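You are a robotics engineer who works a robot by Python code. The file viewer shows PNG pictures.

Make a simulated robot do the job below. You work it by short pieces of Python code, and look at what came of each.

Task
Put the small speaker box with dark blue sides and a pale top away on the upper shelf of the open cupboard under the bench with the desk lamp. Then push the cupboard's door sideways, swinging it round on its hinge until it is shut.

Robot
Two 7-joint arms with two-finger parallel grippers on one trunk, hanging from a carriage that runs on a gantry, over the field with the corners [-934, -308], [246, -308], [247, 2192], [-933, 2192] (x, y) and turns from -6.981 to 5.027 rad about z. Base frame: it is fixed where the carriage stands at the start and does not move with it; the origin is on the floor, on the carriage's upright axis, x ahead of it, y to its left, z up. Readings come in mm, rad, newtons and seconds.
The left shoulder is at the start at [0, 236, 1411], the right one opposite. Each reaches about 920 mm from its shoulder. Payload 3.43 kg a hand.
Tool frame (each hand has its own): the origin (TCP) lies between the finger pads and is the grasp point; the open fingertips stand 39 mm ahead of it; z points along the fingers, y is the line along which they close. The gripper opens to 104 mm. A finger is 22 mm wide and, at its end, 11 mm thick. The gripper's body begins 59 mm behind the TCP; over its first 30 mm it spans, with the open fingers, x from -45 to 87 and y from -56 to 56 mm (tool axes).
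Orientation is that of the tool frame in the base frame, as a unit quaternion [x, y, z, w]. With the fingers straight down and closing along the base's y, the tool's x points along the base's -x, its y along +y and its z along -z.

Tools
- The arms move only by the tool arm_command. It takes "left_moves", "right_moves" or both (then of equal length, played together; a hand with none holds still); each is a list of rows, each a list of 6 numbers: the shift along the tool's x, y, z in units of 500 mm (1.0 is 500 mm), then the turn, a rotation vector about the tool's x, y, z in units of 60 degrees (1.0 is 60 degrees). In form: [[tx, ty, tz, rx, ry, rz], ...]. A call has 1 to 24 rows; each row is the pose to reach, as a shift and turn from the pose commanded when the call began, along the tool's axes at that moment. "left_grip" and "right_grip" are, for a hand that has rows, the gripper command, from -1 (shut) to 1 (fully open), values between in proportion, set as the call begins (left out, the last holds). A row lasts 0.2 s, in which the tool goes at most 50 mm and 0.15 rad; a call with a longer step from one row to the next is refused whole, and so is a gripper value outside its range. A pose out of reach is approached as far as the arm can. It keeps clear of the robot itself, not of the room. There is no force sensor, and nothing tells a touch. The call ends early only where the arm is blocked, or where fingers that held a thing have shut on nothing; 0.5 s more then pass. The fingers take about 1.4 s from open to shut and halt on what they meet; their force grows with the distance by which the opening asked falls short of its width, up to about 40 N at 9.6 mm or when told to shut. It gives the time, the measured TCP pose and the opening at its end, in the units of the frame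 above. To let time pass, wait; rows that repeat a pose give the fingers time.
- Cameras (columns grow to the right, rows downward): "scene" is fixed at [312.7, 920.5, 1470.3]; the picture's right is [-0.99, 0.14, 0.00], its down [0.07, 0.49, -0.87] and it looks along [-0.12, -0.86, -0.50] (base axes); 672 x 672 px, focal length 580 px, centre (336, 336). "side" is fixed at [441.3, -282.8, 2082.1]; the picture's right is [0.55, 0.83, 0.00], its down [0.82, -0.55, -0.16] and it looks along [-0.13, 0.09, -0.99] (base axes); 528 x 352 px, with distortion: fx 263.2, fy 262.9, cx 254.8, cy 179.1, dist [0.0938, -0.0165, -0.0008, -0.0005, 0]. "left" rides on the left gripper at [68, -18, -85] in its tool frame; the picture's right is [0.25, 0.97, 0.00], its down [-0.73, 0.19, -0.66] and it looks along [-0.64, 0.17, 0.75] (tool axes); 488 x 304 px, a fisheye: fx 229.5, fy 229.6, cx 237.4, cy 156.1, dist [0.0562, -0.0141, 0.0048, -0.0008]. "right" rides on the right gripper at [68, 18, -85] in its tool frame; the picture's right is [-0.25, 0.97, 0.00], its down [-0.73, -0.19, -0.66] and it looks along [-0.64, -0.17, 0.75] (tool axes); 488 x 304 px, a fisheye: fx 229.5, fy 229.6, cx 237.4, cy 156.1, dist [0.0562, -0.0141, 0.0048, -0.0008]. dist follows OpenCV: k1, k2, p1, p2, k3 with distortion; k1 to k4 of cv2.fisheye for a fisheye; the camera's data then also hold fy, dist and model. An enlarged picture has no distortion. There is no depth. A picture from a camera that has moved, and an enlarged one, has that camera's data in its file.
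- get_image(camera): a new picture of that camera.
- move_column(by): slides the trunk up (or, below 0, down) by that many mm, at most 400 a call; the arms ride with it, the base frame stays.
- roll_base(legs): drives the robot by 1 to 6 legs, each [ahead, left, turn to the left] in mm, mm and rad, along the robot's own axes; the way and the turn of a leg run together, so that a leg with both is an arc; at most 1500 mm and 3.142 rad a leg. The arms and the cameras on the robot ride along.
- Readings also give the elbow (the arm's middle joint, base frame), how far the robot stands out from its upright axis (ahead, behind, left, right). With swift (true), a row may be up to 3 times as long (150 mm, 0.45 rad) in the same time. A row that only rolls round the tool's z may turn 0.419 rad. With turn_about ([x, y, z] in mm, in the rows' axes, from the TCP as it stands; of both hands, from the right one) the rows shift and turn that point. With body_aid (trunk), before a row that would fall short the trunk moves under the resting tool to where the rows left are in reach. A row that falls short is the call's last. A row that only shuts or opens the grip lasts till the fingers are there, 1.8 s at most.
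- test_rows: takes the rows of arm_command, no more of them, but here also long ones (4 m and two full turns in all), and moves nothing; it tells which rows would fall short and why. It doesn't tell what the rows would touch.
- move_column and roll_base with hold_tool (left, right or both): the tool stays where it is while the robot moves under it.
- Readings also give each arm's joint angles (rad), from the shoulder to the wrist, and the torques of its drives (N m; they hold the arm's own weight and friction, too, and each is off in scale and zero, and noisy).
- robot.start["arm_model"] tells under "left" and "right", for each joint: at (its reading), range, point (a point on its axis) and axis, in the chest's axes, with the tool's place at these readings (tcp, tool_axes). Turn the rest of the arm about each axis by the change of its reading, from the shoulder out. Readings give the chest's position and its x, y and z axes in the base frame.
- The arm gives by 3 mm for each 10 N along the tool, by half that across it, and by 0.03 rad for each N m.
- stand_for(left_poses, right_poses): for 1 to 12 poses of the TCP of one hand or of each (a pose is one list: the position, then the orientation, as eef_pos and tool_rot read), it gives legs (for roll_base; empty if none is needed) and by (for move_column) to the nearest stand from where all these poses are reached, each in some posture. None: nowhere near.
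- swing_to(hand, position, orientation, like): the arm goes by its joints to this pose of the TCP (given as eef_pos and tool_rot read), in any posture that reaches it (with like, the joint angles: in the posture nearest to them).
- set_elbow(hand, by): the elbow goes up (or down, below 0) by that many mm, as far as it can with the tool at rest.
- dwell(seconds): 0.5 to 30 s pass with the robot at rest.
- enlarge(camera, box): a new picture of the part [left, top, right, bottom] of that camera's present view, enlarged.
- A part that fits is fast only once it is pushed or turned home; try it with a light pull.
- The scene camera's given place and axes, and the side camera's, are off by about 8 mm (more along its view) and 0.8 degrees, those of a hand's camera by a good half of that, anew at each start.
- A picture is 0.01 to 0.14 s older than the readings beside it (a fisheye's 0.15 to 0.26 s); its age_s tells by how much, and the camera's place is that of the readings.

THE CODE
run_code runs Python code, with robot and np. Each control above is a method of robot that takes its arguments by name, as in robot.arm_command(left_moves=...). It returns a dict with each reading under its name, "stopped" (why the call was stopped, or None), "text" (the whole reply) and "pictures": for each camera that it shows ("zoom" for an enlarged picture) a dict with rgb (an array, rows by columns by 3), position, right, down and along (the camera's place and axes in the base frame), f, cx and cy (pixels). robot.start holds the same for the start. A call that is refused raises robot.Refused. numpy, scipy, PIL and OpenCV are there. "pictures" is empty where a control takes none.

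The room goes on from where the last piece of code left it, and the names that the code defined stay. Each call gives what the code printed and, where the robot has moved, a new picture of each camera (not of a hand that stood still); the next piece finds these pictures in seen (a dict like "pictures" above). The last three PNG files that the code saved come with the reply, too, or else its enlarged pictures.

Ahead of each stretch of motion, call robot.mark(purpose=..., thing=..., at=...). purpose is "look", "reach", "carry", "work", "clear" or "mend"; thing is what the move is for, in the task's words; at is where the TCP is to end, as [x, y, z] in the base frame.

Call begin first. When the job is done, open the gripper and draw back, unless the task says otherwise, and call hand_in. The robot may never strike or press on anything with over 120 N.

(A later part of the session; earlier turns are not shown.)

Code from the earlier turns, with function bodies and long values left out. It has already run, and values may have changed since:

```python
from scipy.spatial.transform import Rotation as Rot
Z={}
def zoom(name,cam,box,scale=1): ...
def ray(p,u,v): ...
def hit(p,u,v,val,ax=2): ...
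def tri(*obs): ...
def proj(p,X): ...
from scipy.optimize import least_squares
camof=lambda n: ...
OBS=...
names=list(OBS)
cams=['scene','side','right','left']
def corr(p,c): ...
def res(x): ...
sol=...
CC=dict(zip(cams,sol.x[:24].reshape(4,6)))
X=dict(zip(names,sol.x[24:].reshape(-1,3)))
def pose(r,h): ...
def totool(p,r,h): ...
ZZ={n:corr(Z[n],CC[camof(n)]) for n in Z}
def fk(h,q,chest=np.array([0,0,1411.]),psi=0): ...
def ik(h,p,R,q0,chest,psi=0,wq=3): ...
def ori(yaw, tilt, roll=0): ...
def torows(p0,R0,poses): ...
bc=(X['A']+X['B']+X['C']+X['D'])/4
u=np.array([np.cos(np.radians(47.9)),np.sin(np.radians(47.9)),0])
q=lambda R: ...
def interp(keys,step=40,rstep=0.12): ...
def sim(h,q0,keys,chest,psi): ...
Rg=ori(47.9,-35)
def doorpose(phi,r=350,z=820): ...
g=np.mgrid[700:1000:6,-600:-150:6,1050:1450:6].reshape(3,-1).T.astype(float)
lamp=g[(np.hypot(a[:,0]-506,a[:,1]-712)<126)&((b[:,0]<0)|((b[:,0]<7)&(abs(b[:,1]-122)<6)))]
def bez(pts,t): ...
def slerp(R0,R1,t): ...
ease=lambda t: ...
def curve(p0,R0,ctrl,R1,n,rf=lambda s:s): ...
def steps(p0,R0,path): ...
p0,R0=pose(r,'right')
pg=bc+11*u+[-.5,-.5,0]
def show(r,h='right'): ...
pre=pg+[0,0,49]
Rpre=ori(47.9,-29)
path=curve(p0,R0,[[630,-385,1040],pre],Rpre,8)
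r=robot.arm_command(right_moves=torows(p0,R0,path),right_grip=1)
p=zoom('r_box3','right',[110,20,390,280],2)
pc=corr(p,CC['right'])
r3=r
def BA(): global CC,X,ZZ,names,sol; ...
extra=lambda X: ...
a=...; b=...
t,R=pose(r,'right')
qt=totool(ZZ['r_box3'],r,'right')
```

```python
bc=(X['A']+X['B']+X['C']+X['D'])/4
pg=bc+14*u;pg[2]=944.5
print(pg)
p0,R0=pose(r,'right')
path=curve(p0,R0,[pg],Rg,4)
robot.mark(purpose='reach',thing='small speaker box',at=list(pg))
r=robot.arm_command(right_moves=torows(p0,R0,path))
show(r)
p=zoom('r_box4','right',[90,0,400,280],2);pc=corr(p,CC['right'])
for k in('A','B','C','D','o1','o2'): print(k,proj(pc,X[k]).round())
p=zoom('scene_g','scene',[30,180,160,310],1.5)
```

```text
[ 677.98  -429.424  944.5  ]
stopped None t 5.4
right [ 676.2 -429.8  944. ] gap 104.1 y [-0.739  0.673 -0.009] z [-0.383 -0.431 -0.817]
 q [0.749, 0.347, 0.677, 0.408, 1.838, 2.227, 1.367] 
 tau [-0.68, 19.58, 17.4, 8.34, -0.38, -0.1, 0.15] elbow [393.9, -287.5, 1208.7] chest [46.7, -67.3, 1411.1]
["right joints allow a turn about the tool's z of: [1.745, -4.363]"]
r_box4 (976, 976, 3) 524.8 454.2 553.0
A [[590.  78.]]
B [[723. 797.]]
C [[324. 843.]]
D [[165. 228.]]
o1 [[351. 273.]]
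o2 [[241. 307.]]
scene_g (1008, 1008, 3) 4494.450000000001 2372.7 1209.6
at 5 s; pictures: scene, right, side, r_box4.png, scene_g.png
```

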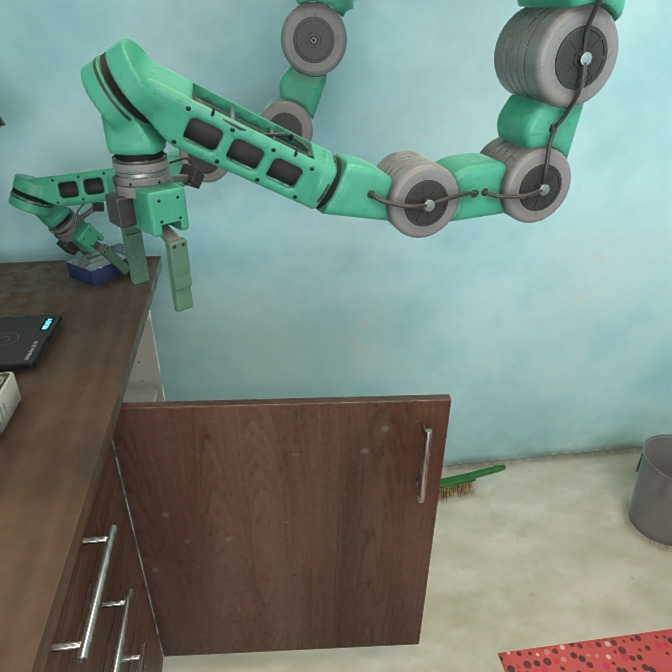

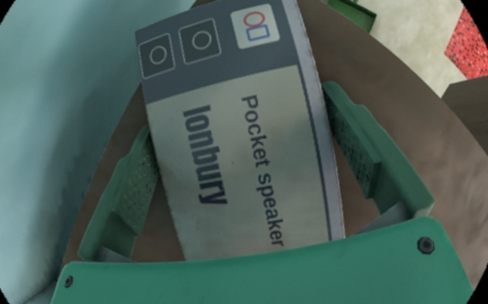

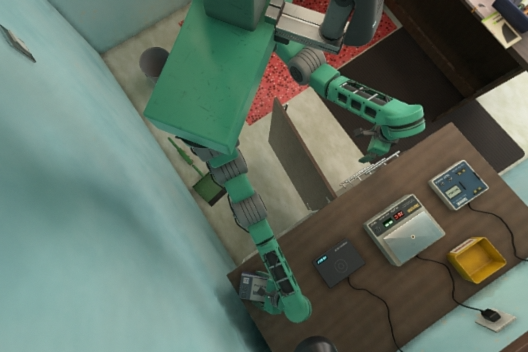

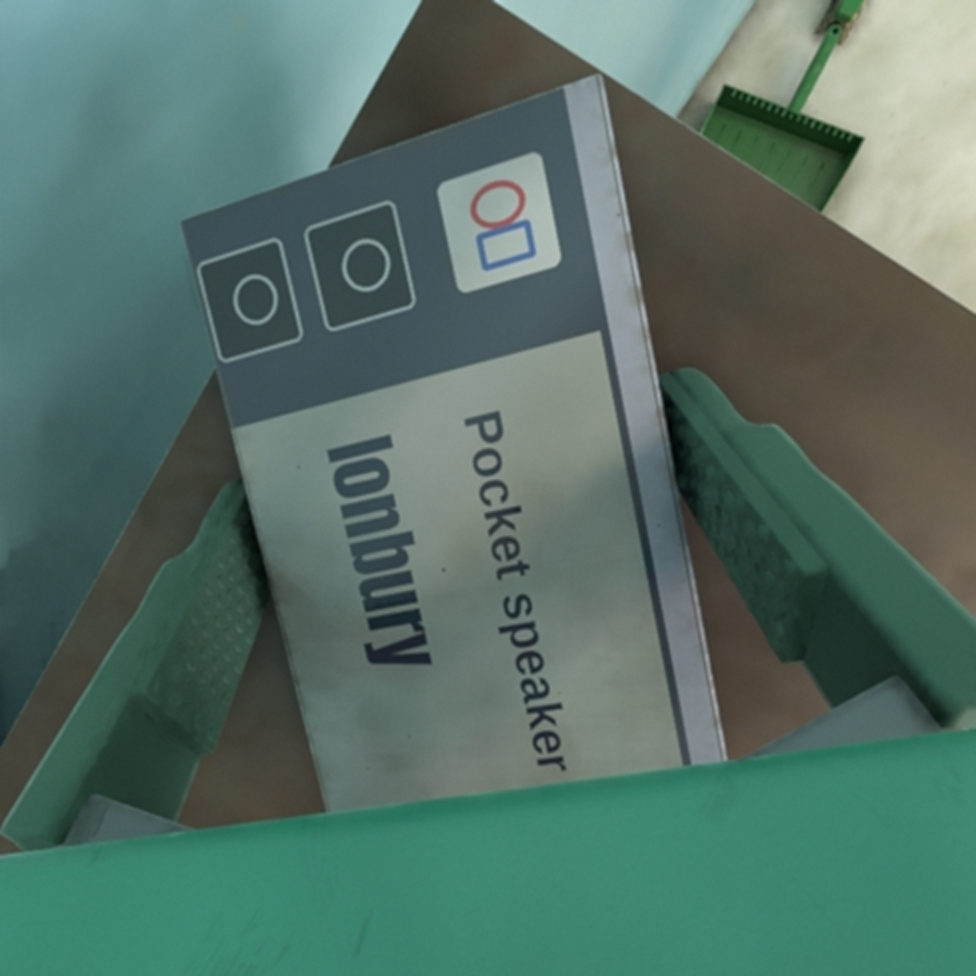

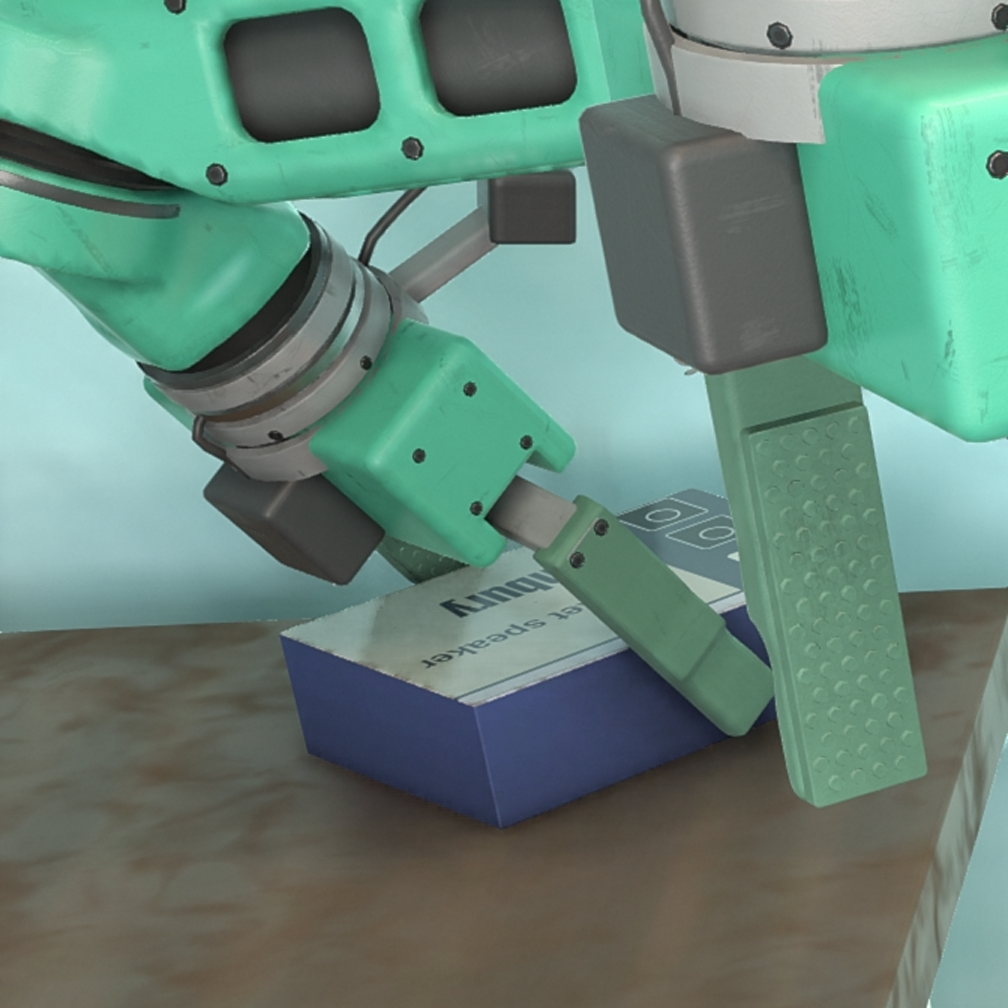

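```python
r4=r
for k,uv in dict(A=(602,73),D=(180,220),o1=(366,265),o2=(256,299)).items(): OBS[k].append(('r_box4',)+uv)
G=lambda mm:mm/52-1
robot.mark(purpose='reach',thing='small speaker box',at=list(pg))
r=robot.arm_command(right_moves=[[0]*6],right_grip=G(85))
show(r);r5=r
p=zoom('r_box5','right',[90,0,400,280],2)
```

```text
stopped None t 6.3
right [ 676.1 -430.   943.7] gap 93.9 y [-0.741  0.672 -0.009] z [-0.381 -0.431 -0.818]
 q [0.749, 0.346, 0.677, 0.41, 1.838, 2.225, 1.367] 
 tau [-0.88, 20.34, 17.19, 8.1, -0.5, -0.02, 0.16] elbow [393.9, -289.5, 1210.0] chest [46.7, -67.3, 1411.1]
["right joints allow a turn about the tool's z of: [1.745, -4.363]"]
r_box5 (976, 976, 3) 524.8 454.2 553.0
at 6 s; pictures: scene, right, side, r_box5.png
```

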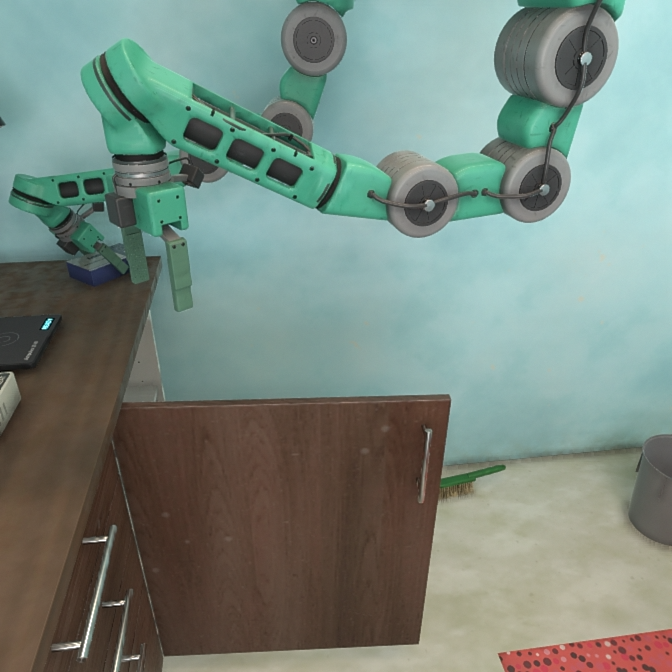

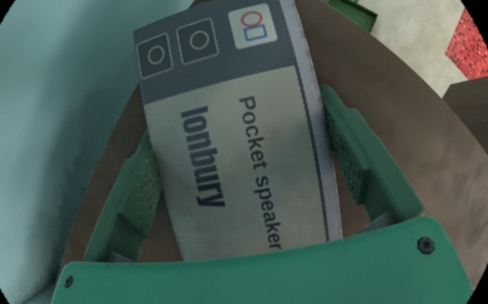

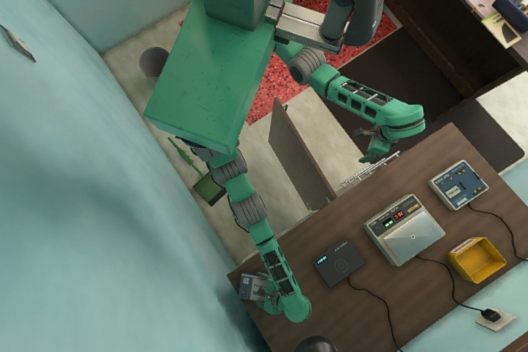

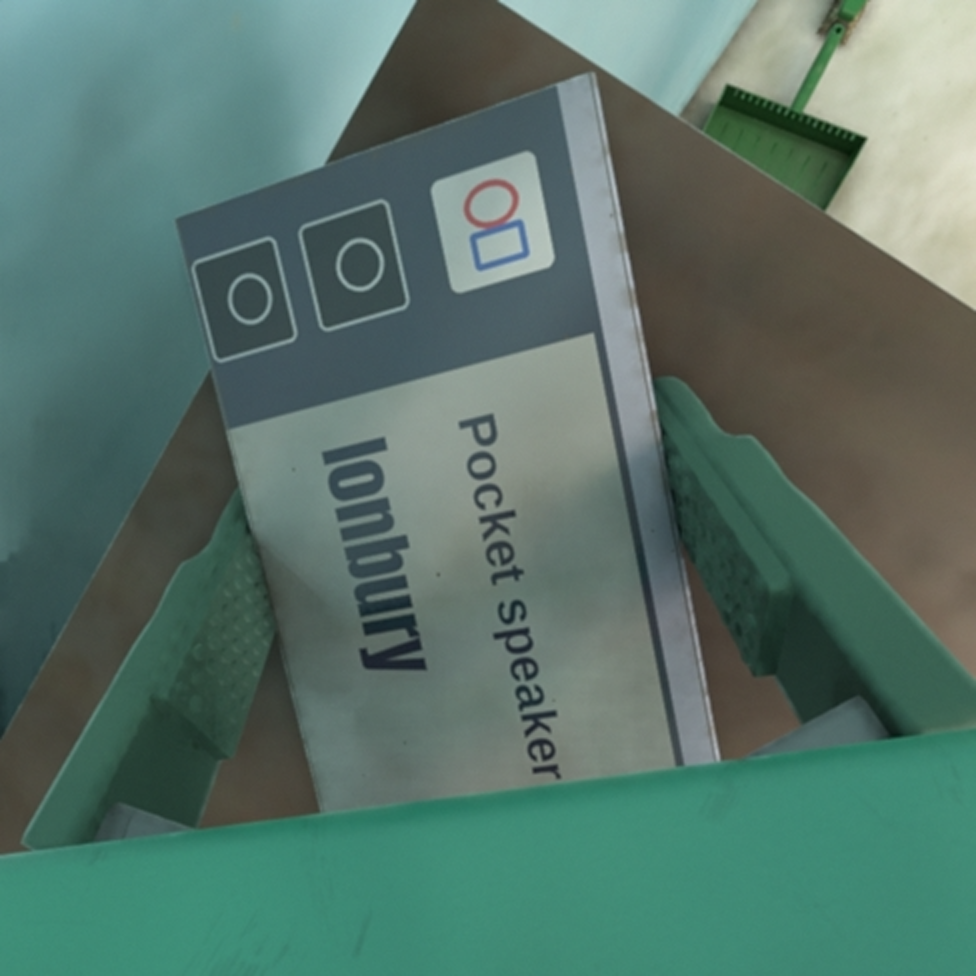

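```python
from scipy.interpolate import PchipInterpolator
def spl(wps,n,e=ease):
    W=np.array(wps,float);d=np.r_[0,np.cumsum(np.linalg.norm(np.diff(W[:,:3],axis=0),axis=1))]
    f=PchipInterpolator(d/d[-1],W)
    return [f(e(k/n)) for k in range(1,n+1)]
wp=[list(pg)+[47.9],[674,-428,972,47.9],[635,-405,992,55],[530,-335,992,78],[455,-295,965,90],[445,-285,880,90]]
path=[(w[:3],ori(w[3],-35)) for w in spl(wp,14)]
for p_,R_ in path: print(p_.round())
print(steps(pg,Rg,path))
robot.mark(purpose='carry',thing='small speaker box',at=[445,-285,880])
r=robot.arm_command(right_moves=torows(pg,Rg,path));cmdR=path[-1]
show(r);r6=r
p=zoom('r_box6','right',[90,0,400,280],2)
```

```text
[ 676. -429.  963.]
[ 670. -426.  978.]
[ 648. -413.  990.]
[ 623. -398.  992.]
[ 598. -380.  992.]
[ 570. -361.  992.]
[ 542. -342.  992.]
[ 511. -325.  990.]
[ 478. -308.  981.]
[ 457. -296.  968.]
[ 451. -291.  950.]
[ 447. -287.  926.]
[ 445. -285.  901.]
[ 445. -285.  880.]
(np.float64(38.84124983964434), 0.11166048170335639)
stopped None t 9.5
right [ 443.  -286.2  877.6] gap 93.9 y [-1.     0.003 -0.005] z [ 0.003 -0.575 -0.818]
 q [0.257, -0.965, 1.035, 1.314, 1.922, 1.976, 1.326] 
 tau [-0.44, 2.34, 12.91, 8.86, -0.84, -0.14, 0.2] elbow [104.0, -291.4, 1159.8] chest [46.5, -67.0, 1410.6]
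["right joints allow a turn about the tool's z of: [1.745, -4.363]"]
r_box6 (976, 976, 3) 524.8 454.2 553.0
at 9 s; pictures: scene, right, side, r_box6.png
```

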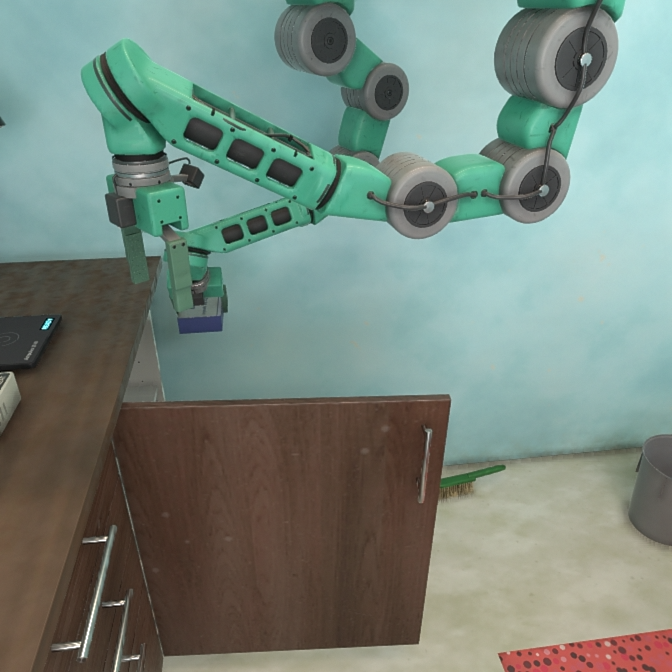

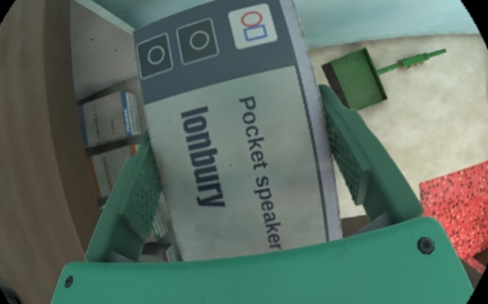

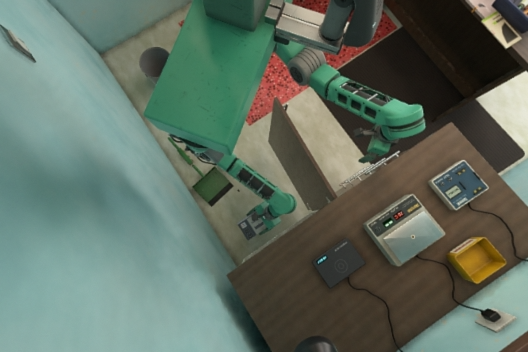

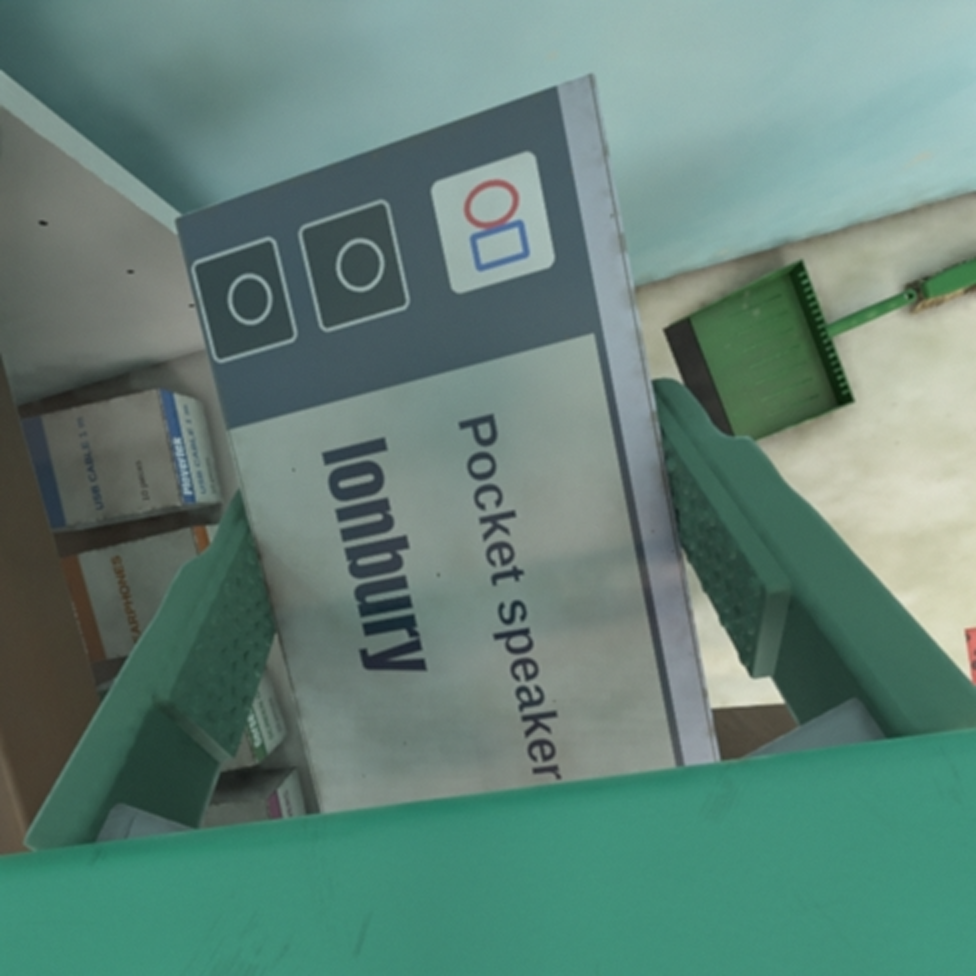

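```python
p=zoom('r_s6','right',[70,40,170,200],2)
p=zoom('r_t6','right',[130,195,200,270],2)
robot.mark(purpose='carry',thing='small speaker box',at=[445,-285,615])
r=robot.move_column(by=-265)
show(r);show(r,'left');r7=r
p=zoom('r_s7','right',[0,0,244,304],2)
```

```text
r_s6 (976, 976, 3) 1100.4 1176.8 723.6
r_t6 (976, 976, 3) 2435.4 1347.6 -419.8
stopped None t 13.3
right [ 443.7 -285.6  613.6] gap 93.9 y [-1.     0.003 -0.005] z [ 0.003 -0.575 -0.818]
 q [0.257, -0.949, 1.007, 1.328, 1.922, 1.976, 1.326] 
 tau [-0.91, 3.28, 12.67, 8.4, -0.78, -0.22, 0.23] elbow [103.2, -289.3, 894.3] chest [46.9, -66.8, 1149.2]
stopped None t 13.3
left [441.1 199.  904.8] gap 104.0 y [-0.578  0.816  0.   ] z [ 0.  0. -1.]
 q [-0.478, 0.131, 1.141, 0.789, 1.847, 2.861, 2.325] 
 tau [-0.04, 17.39, 16.03, 8.16, 0.11, -0.02, 0.04] elbow [95.0, 149.2, 976.6] chest [46.9, -66.8, 1149.2]
r_s7 (976, 976, 3) 227.6 487.6 487.6
at 13 s; pictures: scene, right, left, side, r_s6.png, r_t6.png, r_s7.png
```

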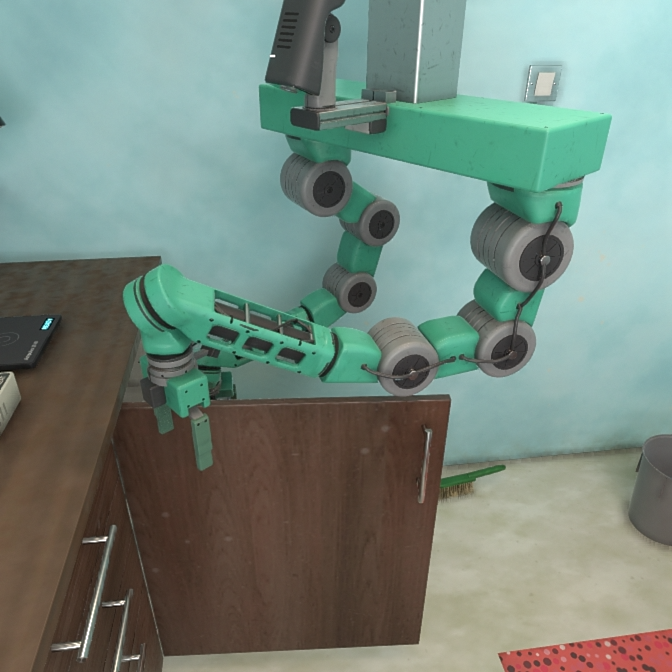

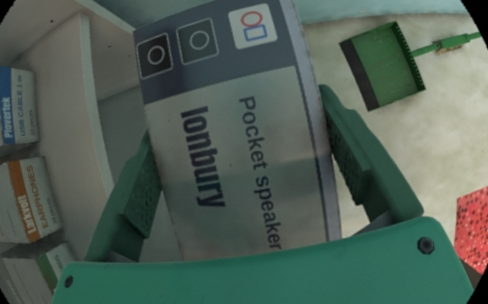

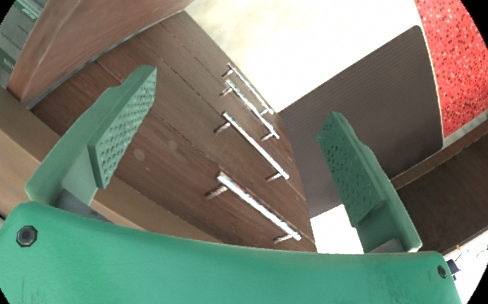

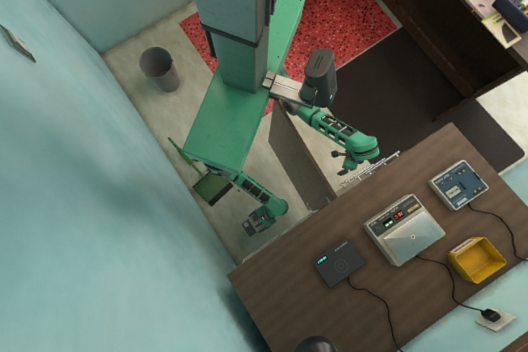

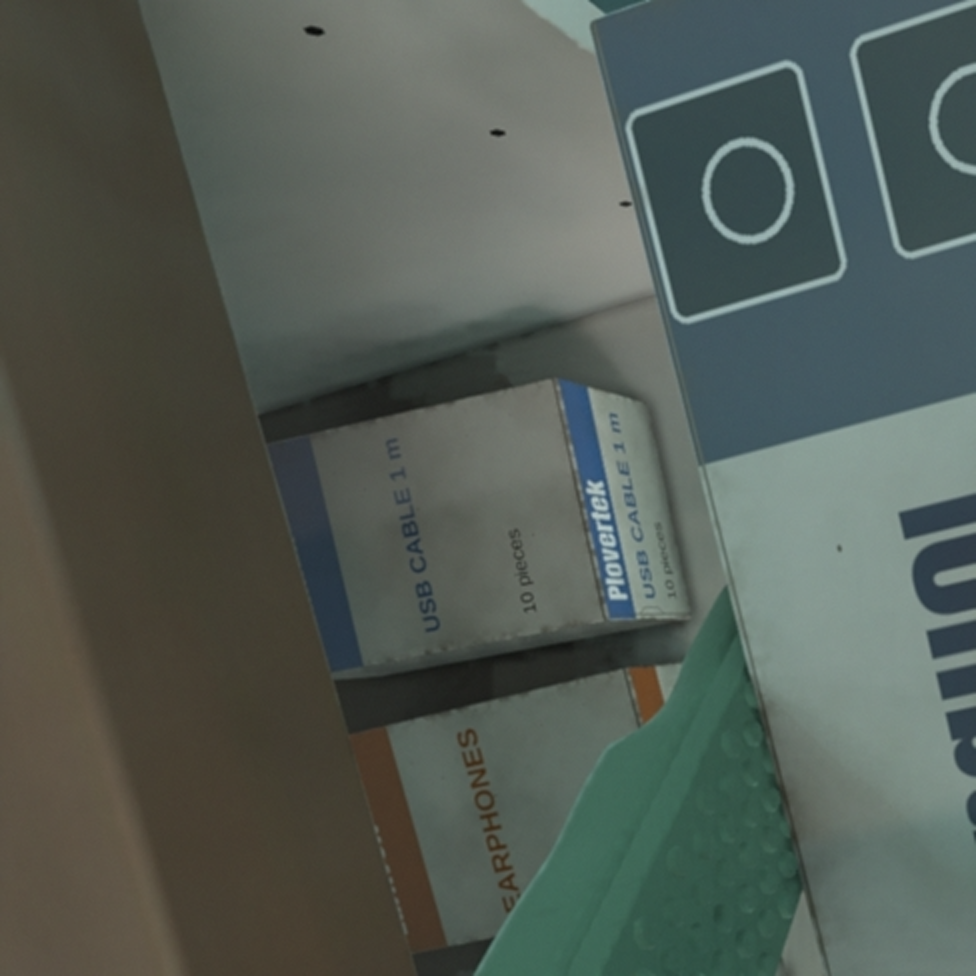

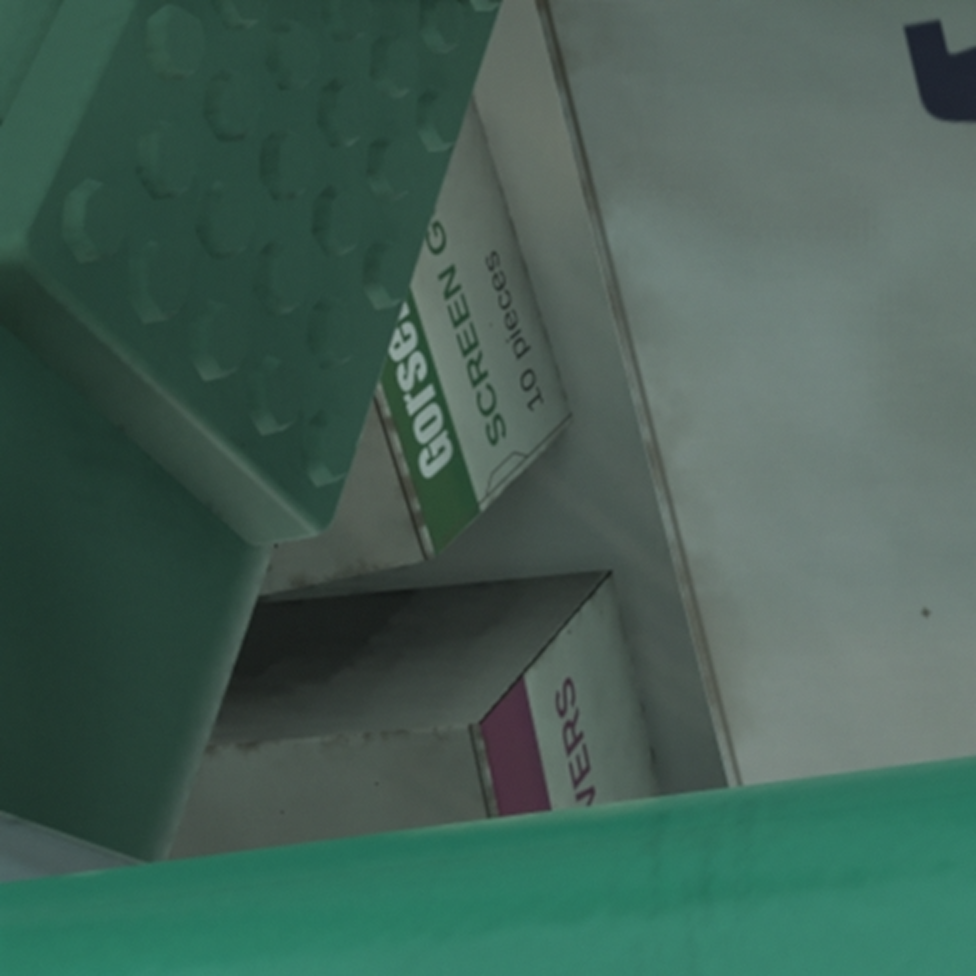

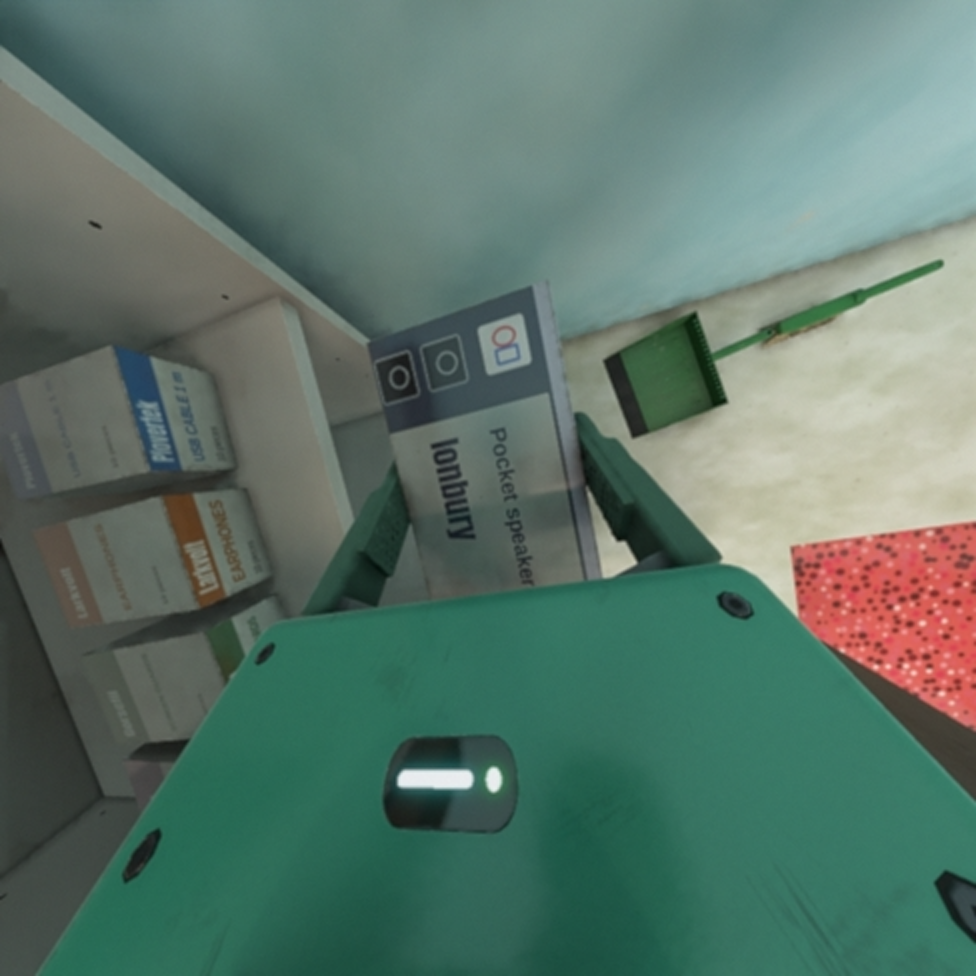

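```python
p=zoom('r_a7','right',[5,0,135,110],2)
p=zoom('r_b7','right',[0,55,110,175],2)
p=zoom('r_c7','right',[5,150,115,290],2)
```

```text
r_a7 (976, 976, 3) 506.0 1084.6 1084.6
r_b7 (976, 976, 3) 913.8 1532.8 758.6
r_c7 (976, 976, 3) 844.2 1465.8 81.6
at 13 s; pictures: r_a7.png, r_b7.png, r_c7.png
```

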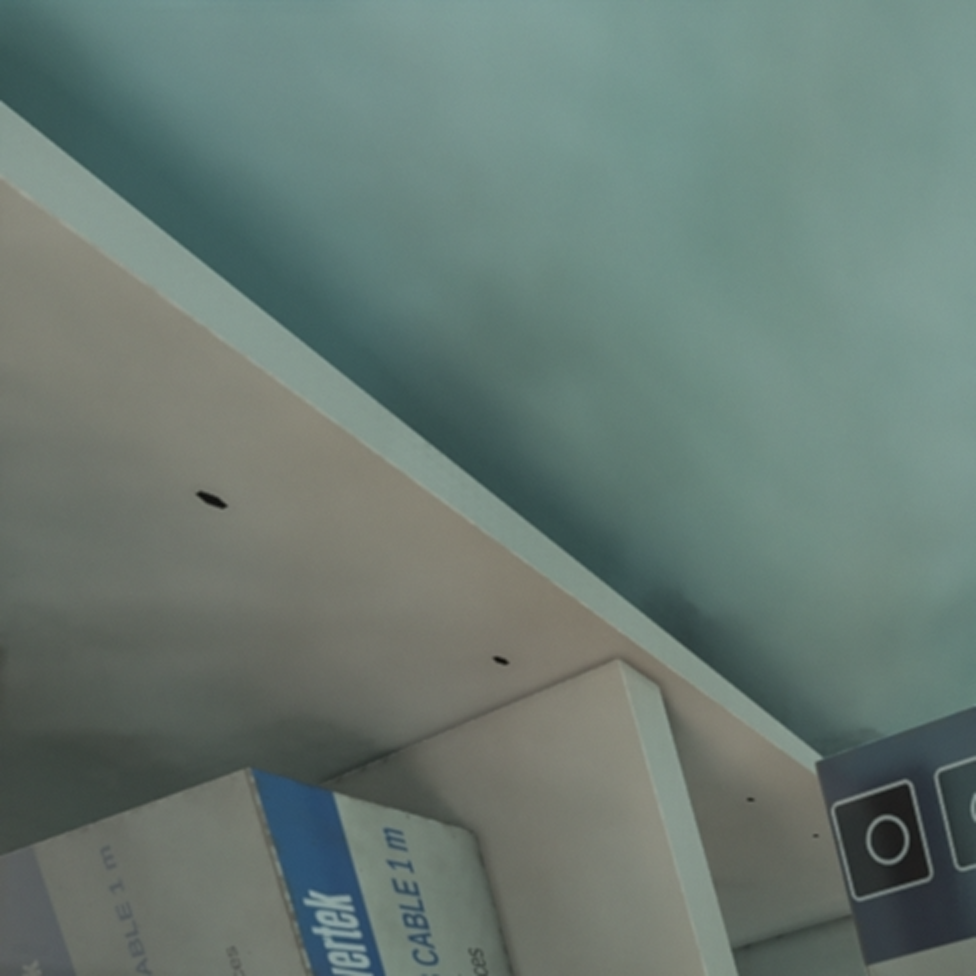

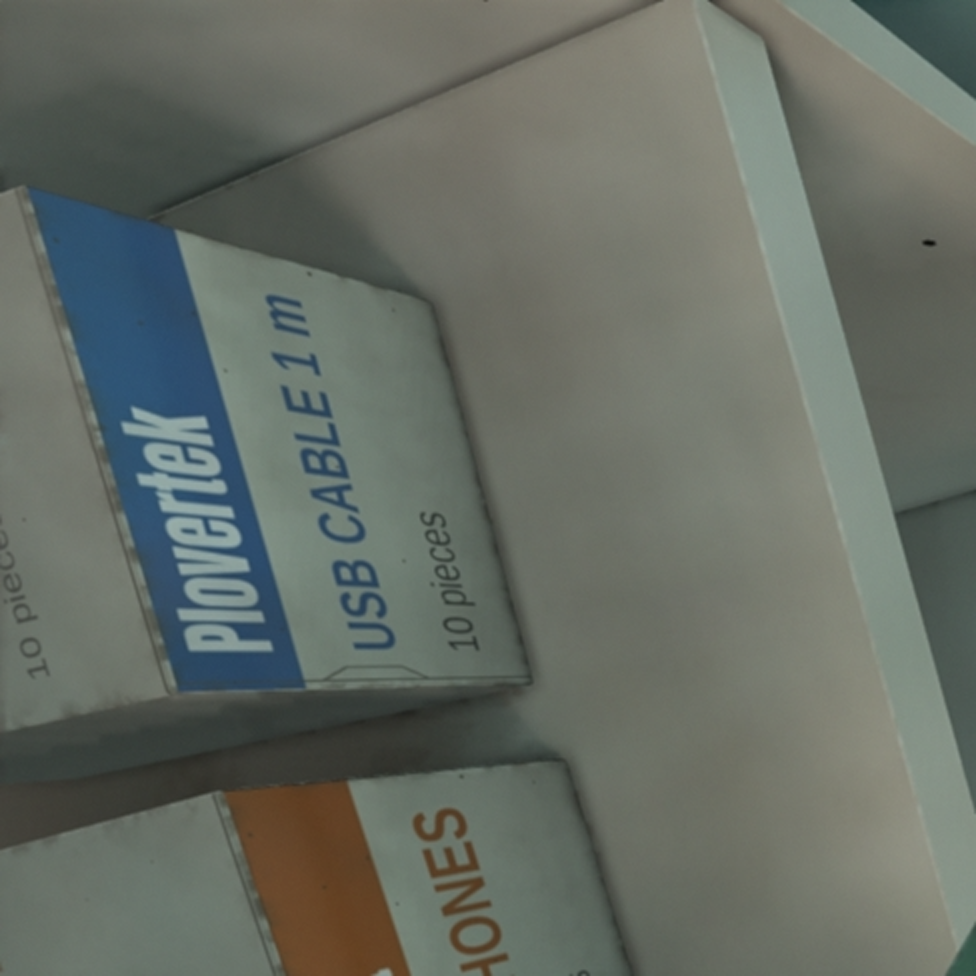

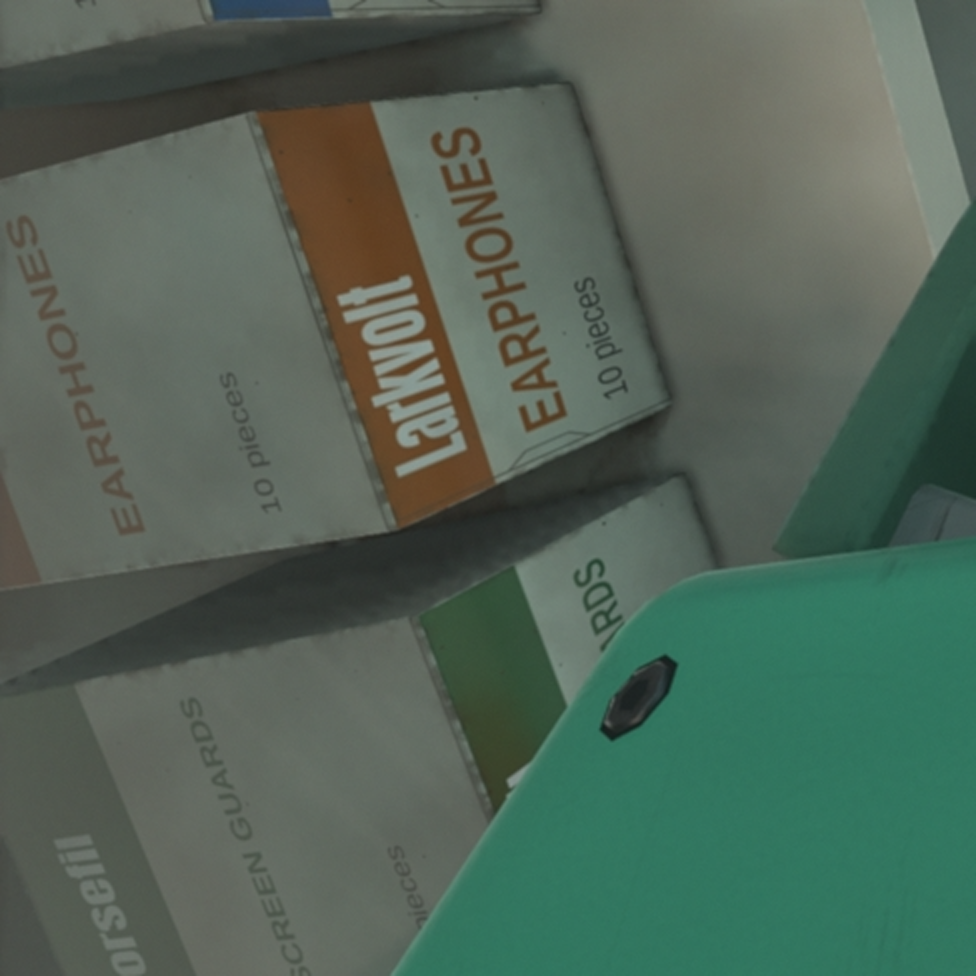

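```python
OBS['hole1']+=[('r_a7',501,660),('r_s6',626,203)]
OBS['hole2']+=[('r_a7',211,499),('r_s6',497,132)]
OBS['shelfR']+=[('r_a7',619,659)]
OBS['u1b']=[('r_b1',108,440),('r_s6',643,401),('r_b7',431,301)]
OBS['u2b']=[('r_b1',407,387),('r_s6',690,617),('r_b7',532,684)]
OBS['u1t']=[('r_b1',131,538),('r_s6',557,379),('r_b7',26,186)]
OBS['u2t']=[('r_b1',452,481),('r_s6',609,619),('r_b7',175,692)]
OBS['e1b']=[('r_b1',476,363),('r_b7',565,760)]
OBS['e1t']=[('r_b1',522,459),('r_s6',629,668),('r_b7',222,792)]
OBS['g2b']=[('r_b2',216,486),('r_t6',572,418)]
OBS['g2t']=[('r_b2',284,548),('r_t6',433,559)]
OBS['p1b']=[('r_b2',306,466),('r_t6',611,571)]
OBS['p1t']=[('r_b2',374,529),('r_t6',480,724)]
OBS['pan1']+=[('r_s7',633,437)];OBS['pan2']+=[('r_s7',603,359),('r_box6',664,329)];OBS['rug']+=[('r_s7',791,547),('r_box6',936,629)]
def BA2():
    global CC,X,ZZ,VV
    names=list(OBS);used=sorted({n for k in names for n,_,_ in OBS[k]})
    vk=lambda n:(camof(n),)+tuple(np.round(np.array(Z[n]['position'])/1).tolist())
    views=sorted({vk(n) for n in used if camof(n) in('left','right')});nv=len(views)
    X0=np.array([X[k] if k in X else tri(*[(Z[n],a,b) for n,a,b in OBS[k]])[0] for k in names])
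    byim={n:([i for i,k in enumerate(names) for m,a,b in OBS[k] if m==n],np.array([(a,b) for k in names for m,a,b in OBS[k] if m==n],float)) for n in used}
    def unpack(x): return dict(zip(cams,x[:24].reshape(4,6))),dict(zip(views,x[24:24+6*nv].reshape(-1,6))),x[24+6*nv:].reshape(-1,3)
    def cz(n,C,V): return corr(Z[n],C[camof(n)]+V.get(vk(n),0))
    def f(x):
        C,V,XX=unpack(x);Xd=dict(zip(names,XX));rr=[]
        for n,(ii,uv) in byim.items():
            s=max(1.2,Z[n]['f']/1000) if camof(n) in('right','left') else 1.5
            rr+=list(((proj(cz(n,C,V),XX[ii])-uv)/s).ravel())
        for c in cams:
            k=1 if c in('scene','side') else .55
            rr+=list(C[c][:3]/(k*np.array([5,5,8])))+list(C[c][3:]/(k*np.radians(.5)))
        for v in views: rr+=list(V[v][:3]/.7)+list(V[v][3:]/.002)
        for k in('pan1','pan2','rug','chip'): rr.append((Xd[k][2]-3)/3)
        for k in('B','C','D','o1','o2'): rr.append((Xd[k][2]-Xd['A'][2])/.3)
        for k in('Ab','Bb'): rr.append((Xd[k][2]-Xd['bench'][2])/.7); rr+=list((Xd[k][:2]-Xd[k[0]][:2])/.7)
        for k in('shelfL','u1b','u2b','e1b','g2b','p1b'): rr.append((Xd['shelfR'][2]-Xd[k][2])/.7)
        for k in('u1','u2','e1','g2','p1'): rr+=list((Xd[k+'b'][:2]-Xd[k+'t'][:2])/.7)
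        rr+=list((Xd['doorTi'][:2]-Xd['doorBi'][:2])/1.5)+list((Xd['bench'][:2]-Xd['benchlow'][:2])/1)+list((Xd['hole1']+[0,0,64]-Xd['hole2'])/.5)
        rr.append((np.linalg.norm(Xd['A']-Xd['D'])-94.5)/.7)
        qt=totool(corr(Z['r_box3'],C['right']),r3,'right')
        a=hit(qt,672,302,52,1);b=hit(qt,192,423,-52,1);c=hit(qt,673,394,52,1);d=hit(qt,238,492,-52,1);e=hit(qt,851,541,52,1);g_=hit(qt,60,681,-52,1)
        m=(a+b+c+d)/4
        return np.r_[rr,(a-b)[[0,2]]/1.5,(c-d)[[0,2]]/1.5,(e-g_)[[0,2]]/1.5,m[0]/.7,(m[2]-38.3)/.7]
    s=least_squares(f,np.r_[np.concatenate([CC[c] for c in cams]),np.zeros(6*nv),X0.ravel()],x_scale=np.r_[[1,1,1,.001,.001,.001]*(4+nv),np.ones(X0.size)],loss='soft_l1',max_nfev=25)
    CC,VV,XX=unpack(s.x);X=dict(zip(names,XX));ZZ={n:cz(n,CC,VV) for n in Z}
    print(s.cost,np.abs(s.fun).max())
    for c in cams: print(c,CC[c][:3],np.degrees(CC[c][3:]))
    for v in views: print(v,VV[v][:3],np.degrees(VV[v][3:]))
BA2()
for k in X: print(k,X[k].round(1))
sh=X['shelfR'][2]
print('e2b,g1b',[hit(ZZ['r_c7'],a,b,sh).round(1) for a,b in[(669,405),(684,476),(716,565)]])
print('edge',[hit(ZZ['r_c7'],a,b,sh).round(1) for a,b in[(862,0),(934,255)]],[hit(ZZ['r_b7'],a,b,sh).round(1) for a,b in[(695,5),(956,950)]],[hit(ZZ['r_b2'],a,b,sh).round(1) for a,b in[(731,145),(0,327)]])
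print('carcass front',[hit(ZZ['r_a7'],a,b,X['hole1'][1],1).round(1) for a,b in[(0,177),(400,470),(815,773)]])
print('tcp above bench',r5['right_eef_pos'][2]-X['bench'][2])
```

```text
1155.8884200050124 272.35513853932656
scene [4.513 0.486 6.616] [-0.274  0.255 -0.246]
side [ -1.313   0.388 -12.043] [-0.135 -0.674  0.378]
right [-0.664 -4.859  1.132] [0.18  0.208 0.389]
left [-3.424  0.988 13.226] [ 0.479 -0.005 -0.399]
('left', 408.0, -28.0, 1256.0) [-0.119  0.075  0.101] [ 0.014 -0.    -0.015]
('right', 262.0, -480.0, 1247.0) [ 0.544 -0.624 -0.13 ] [ 0.046 -0.004  0.028]
('right', 425.0, -292.0, 986.0) [ -0.303  -0.79  -14.414] [-0.098  0.008  0.011]
('right', 426.0, -292.0, 722.0) [ 1.481 -0.244  2.452] [ 0.323  0.06  -0.043]
('right', 536.0, -307.0, 1248.0) [-0.09  -0.115  2.385] [ 0.031  0.086 -0.075]
('right', 653.0, -432.0, 1104.0) [0.057 0.375 0.101] [-0.079 -0.1    0.379]
('right', 657.0, -421.0, 1053.0) [-2.71   2.343 -0.029] [-0.037 -0.012 -0.059]
A [ 584.5 -462.9  935.2]
B [ 685.1 -351.9  935.1]
C [ 755.7 -415.3  935.2]
D [ 654.8 -526.4  935.1]
Bb [ 685.3 -352.1  896.1]
Ab [ 584.5 -462.5  895.4]
o1 [ 639.5 -483.7  935.2]
o2 [ 659.2 -501.7  935.3]
bench [ 558.8 -529.   895.3]
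benchlow [ 558.9 -529.5  866. ]
cupBR [ 593.1 -518.2  181.1]
shelfR [ 621.  -503.7  509.2]
shelfL [620.7  62.6 509.5]
chip [ 157.  -284.6    3.3]
pan1 [ 103.5 -295.4    3.3]
pan2 [ 144.7 -530.8    1.8]
doorTo [ -9.1 126.7 860.9]
doorTi [-11.4 111.9 860.7]
doorBi [-11.  111.9 143. ]
doorHi [584.9  65.9 135.4]
rug [-241.3   89.9    1.9]
chc [792.5 -98.9 912.4]
rd1 [ 720.7 -175.1  912.7]
rd2 [ 737.2 -125.9  912.8]
hole1 [ 661.3 -510.2  523.8]
hole2 [ 661.9 -510.2  589.1]
heat [746.9 108.1 952.8]
u1b [ 719.7 -456.3  510.2]
u2b [ 725.2 -355.   509.6]
u1t [ 719.1 -455.9  570.7]
u2t [ 724.6 -355.1  570.6]
e1b [ 722.6 -333.3  509.3]
e1t [ 722.3 -333.2  570. ]
g2b [818.7 -34.5 351.6]
g2t [832.1 -29.6 399.5]
p1b [839.5  28.7 318.6]
p1t [913.4  83.3 280. ]
e2b,g1b [array([ 723.1, -231.7,  509.2]), array([ 725.5, -208.8,  509.2]), array([ 723.7, -178.9,  509.2])]
edge [array([ 620.2, -335.8,  509.2]), array([ 619.6, -261.9,  509.2])] [array([ 620.6, -500.1,  509.2]), array([ 620.2, -261. ,  509.2])] [array([619.6,  63.3, 509.2]), array([ 620.7, -209.1,  509.2])]
carcass front [array([ 613.4, -510.2,  630. ]), array([ 613.2, -510.2,  576.2]), array([ 611.8, -510.2,  389.7])]
tcp above bench 48.37635330251794
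at 13 s; pictures: none, as the robot has not moved
```

```python
Z0={n:corr(Z[n],CC[camof(n)]) for n in Z}
for k in ['hole1','hole2','shelfR','u1b','u2b','u1t','u2t','e1b','e1t','g2b','g2t','p1b','p1t','pan2','rug']:
    print(k,tri(*[(Z0[n],a,b) for n,a,b in OBS[k]]),[(n,(proj(Z0[n],X[k])[0]-[a,b]).round().tolist()) for n,a,b in OBS[k]])
print([hit(Z0['r_t6'],a,b,509).round() for a,b in[(572,418),(611,571)]],[hit(Z0['r_b2'],a,b,509).round() for a,b in[(216,486),(306,466)]])
print([hit(Z0['r_s6'],a,b,509).round() for a,b in[(643,401),(690,617)]],[hit(Z0['r_s6'],a,b,-510,1).round() for a,b in[(314,31),(497,132),(626,203)]])
for n in('r_box6','r_s6','r_t6','r_a7'): print(n,{a:b for a,b in Z[n].items() if a!='rgb'})
```

```text
hole1 (array([ 667.1, -513. ,  526.3]), [7.3, 10.2, 5.4, 20.7]) [('scene_ch', [-2.0, 1.0]), ('l_cup', [-1.0, 2.0]), ('r_a7', [6.0, -9.0]), ('r_s6', [70.0, 24.0])]
hole2 (array([ 667. , -512.7,  593.9]), [9.1, 11.5, 5.1, 23.7]) [('scene_ch', [-5.0, 0.0]), ('l_cup', [-2.0, 3.0]), ('r_a7', [16.0, -7.0]), ('r_s6', [97.0, 38.0])]
shelfR (array([ 620.6, -500.8,  513.5]), [1.4, 0.7, 0.3, 0.7]) [('r_cup', [-4.0, -3.0]), ('l_cup', [0.0, -0.0]), ('scene_ch', [1.0, 3.0]), ('r_a7', [5.0, 0.0])]
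u1b (array([ 716.7, -453.5,  513.3]), [3.5, 5.1, 2.0]) [('r_b1', [-0.0, -4.0]), ('r_s6', [-14.0, -10.0]), ('r_b7', [16.0, -0.0])]
u2b (array([ 721.5, -354.2,  513.5]), [4.6, 5.6, 2.4]) [('r_b1', [6.0, -6.0]), ('r_s6', [-15.0, -5.0]), ('r_b7', [17.0, -4.0])]
u1t (array([ 715.7, -453. ,  572.8]), [4.7, 6.6, 2.5]) [('r_b1', [2.0, -4.0]), ('r_s6', [-22.0, -14.0]), ('r_b7', [26.0, 2.0])]
u2t (array([ 718.7, -353.9,  575. ]), [4.7, 5.7, 2.0]) [('r_b1', [4.0, -3.0]), ('r_s6', [-21.0, -5.0]), ('r_b7', [27.0, -4.0])]
e1b (array([ 723.3, -333.6,  512. ]), [1.5, 1.5]) [('r_b1', [4.0, -5.0]), ('r_b7', [17.0, -6.0])]
e1t (array([ 715.9, -332.5,  575. ]), [4.9, 5.7, 1.9]) [('r_b1', [5.0, -4.0]), ('r_s6', [-22.0, -3.0]), ('r_b7', [27.0, -6.0])]
g2b (array([ 730.9, -102.6,  485.7]), [3.5, 3.5]) [('r_b2', [2.0, -2.0]), ('r_t6', [-20.0, 57.0])]
g2t (array([742. , -93.5, 530.9]), [2.9, 2.9]) [('r_b2', [-17.0, -1.0]), ('r_t6', [-3.0, 23.0])]
p1b (array([721.4, -72.7, 501.3]), [3.5, 3.5]) [('r_b2', [2.0, -2.0]), ('r_t6', [-20.0, 55.0])]
p1t (array([755.9, -44.9, 510.3]), [3.3, 3.3]) [('r_b2', [-18.0, -2.0]), ('r_t6', [-1.0, 23.0])]
pan2 (array([ 144. , -530.7,   -6.6]), [0.6, 1.7, 3.2, 8.2, 2.6, 10.5]) [('side_door', [-1.0, -0.0]), ('r_all', [0.0, -0.0]), ('l_cup', [-0.0, 0.0]), ('r_box3', [3.0, 3.0]), ('r_s7', [0.0, -2.0]), ('r_box6', [3.0, -8.0])]
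rug (array([-235.8,   90.5,   -8.5]), [11.1, 8.1, 14.5, 31.8]) [('side_door', [2.0, 0.0]), ('scene_0', [-0.0, -1.0]), ('r_s7', [-2.0, -1.0]), ('r_box6', [34.0, 1.0])]
[array([ 713., -112.,  509.]), array([713., -76., 509.])] [array([ 720., -114.,  509.]), array([721., -77., 509.])]
[array([ 715., -451.,  509.]), array([ 719., -351.,  509.])] [array([ 669., -510.,  697.]), array([ 669., -510.,  629.]), array([ 669., -510.,  560.])]
r_box6 {'position': array([ 424.8, -291.9,  985.6]), 'right': array([-0.966,  0.209, -0.151]), 'down': array([0.192, 0.974, 0.118]), 'along': array([ 0.171,  0.085, -0.982]), 'f': 524.8, 'cx': 454.2, 'cy': 553.0, 'age_s': 0.223}
r_s6 {'position': array([ 424.8, -291.9,  985.6]), 'right': array([-0.966,  0.209, -0.151]), 'down': array([0.192, 0.974, 0.118]), 'along': array([ 0.171,  0.085, -0.982]), 'f': 1100.4, 'cx': 1176.8, 'cy': 723.6, 'age_s': 0.223}
r_t6 {'position': array([ 424.8, -291.9,  985.6]), 'right': array([-0.966,  0.209, -0.151]), 'down': array([0.192, 0.974, 0.118]), 'along': array([ 0.171,  0.085, -0.982]), 'f': 2435.4, 'cx': 1347.6, 'cy': -419.8, 'age_s': 0.223}
r_a7 {'position': array([ 425.7, -291.8,  722. ]), 'right': array([-0.967,  0.208, -0.149]), 'down': array([0.192, 0.974, 0.118]), 'along': array([ 0.17 ,  0.086, -0.982]), 'f': 506.0, 'cx': 1084.6, 'cy': 1084.6, 'age_s': 0.195}
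at 13 s; pictures: none, as the robot has not moved
```

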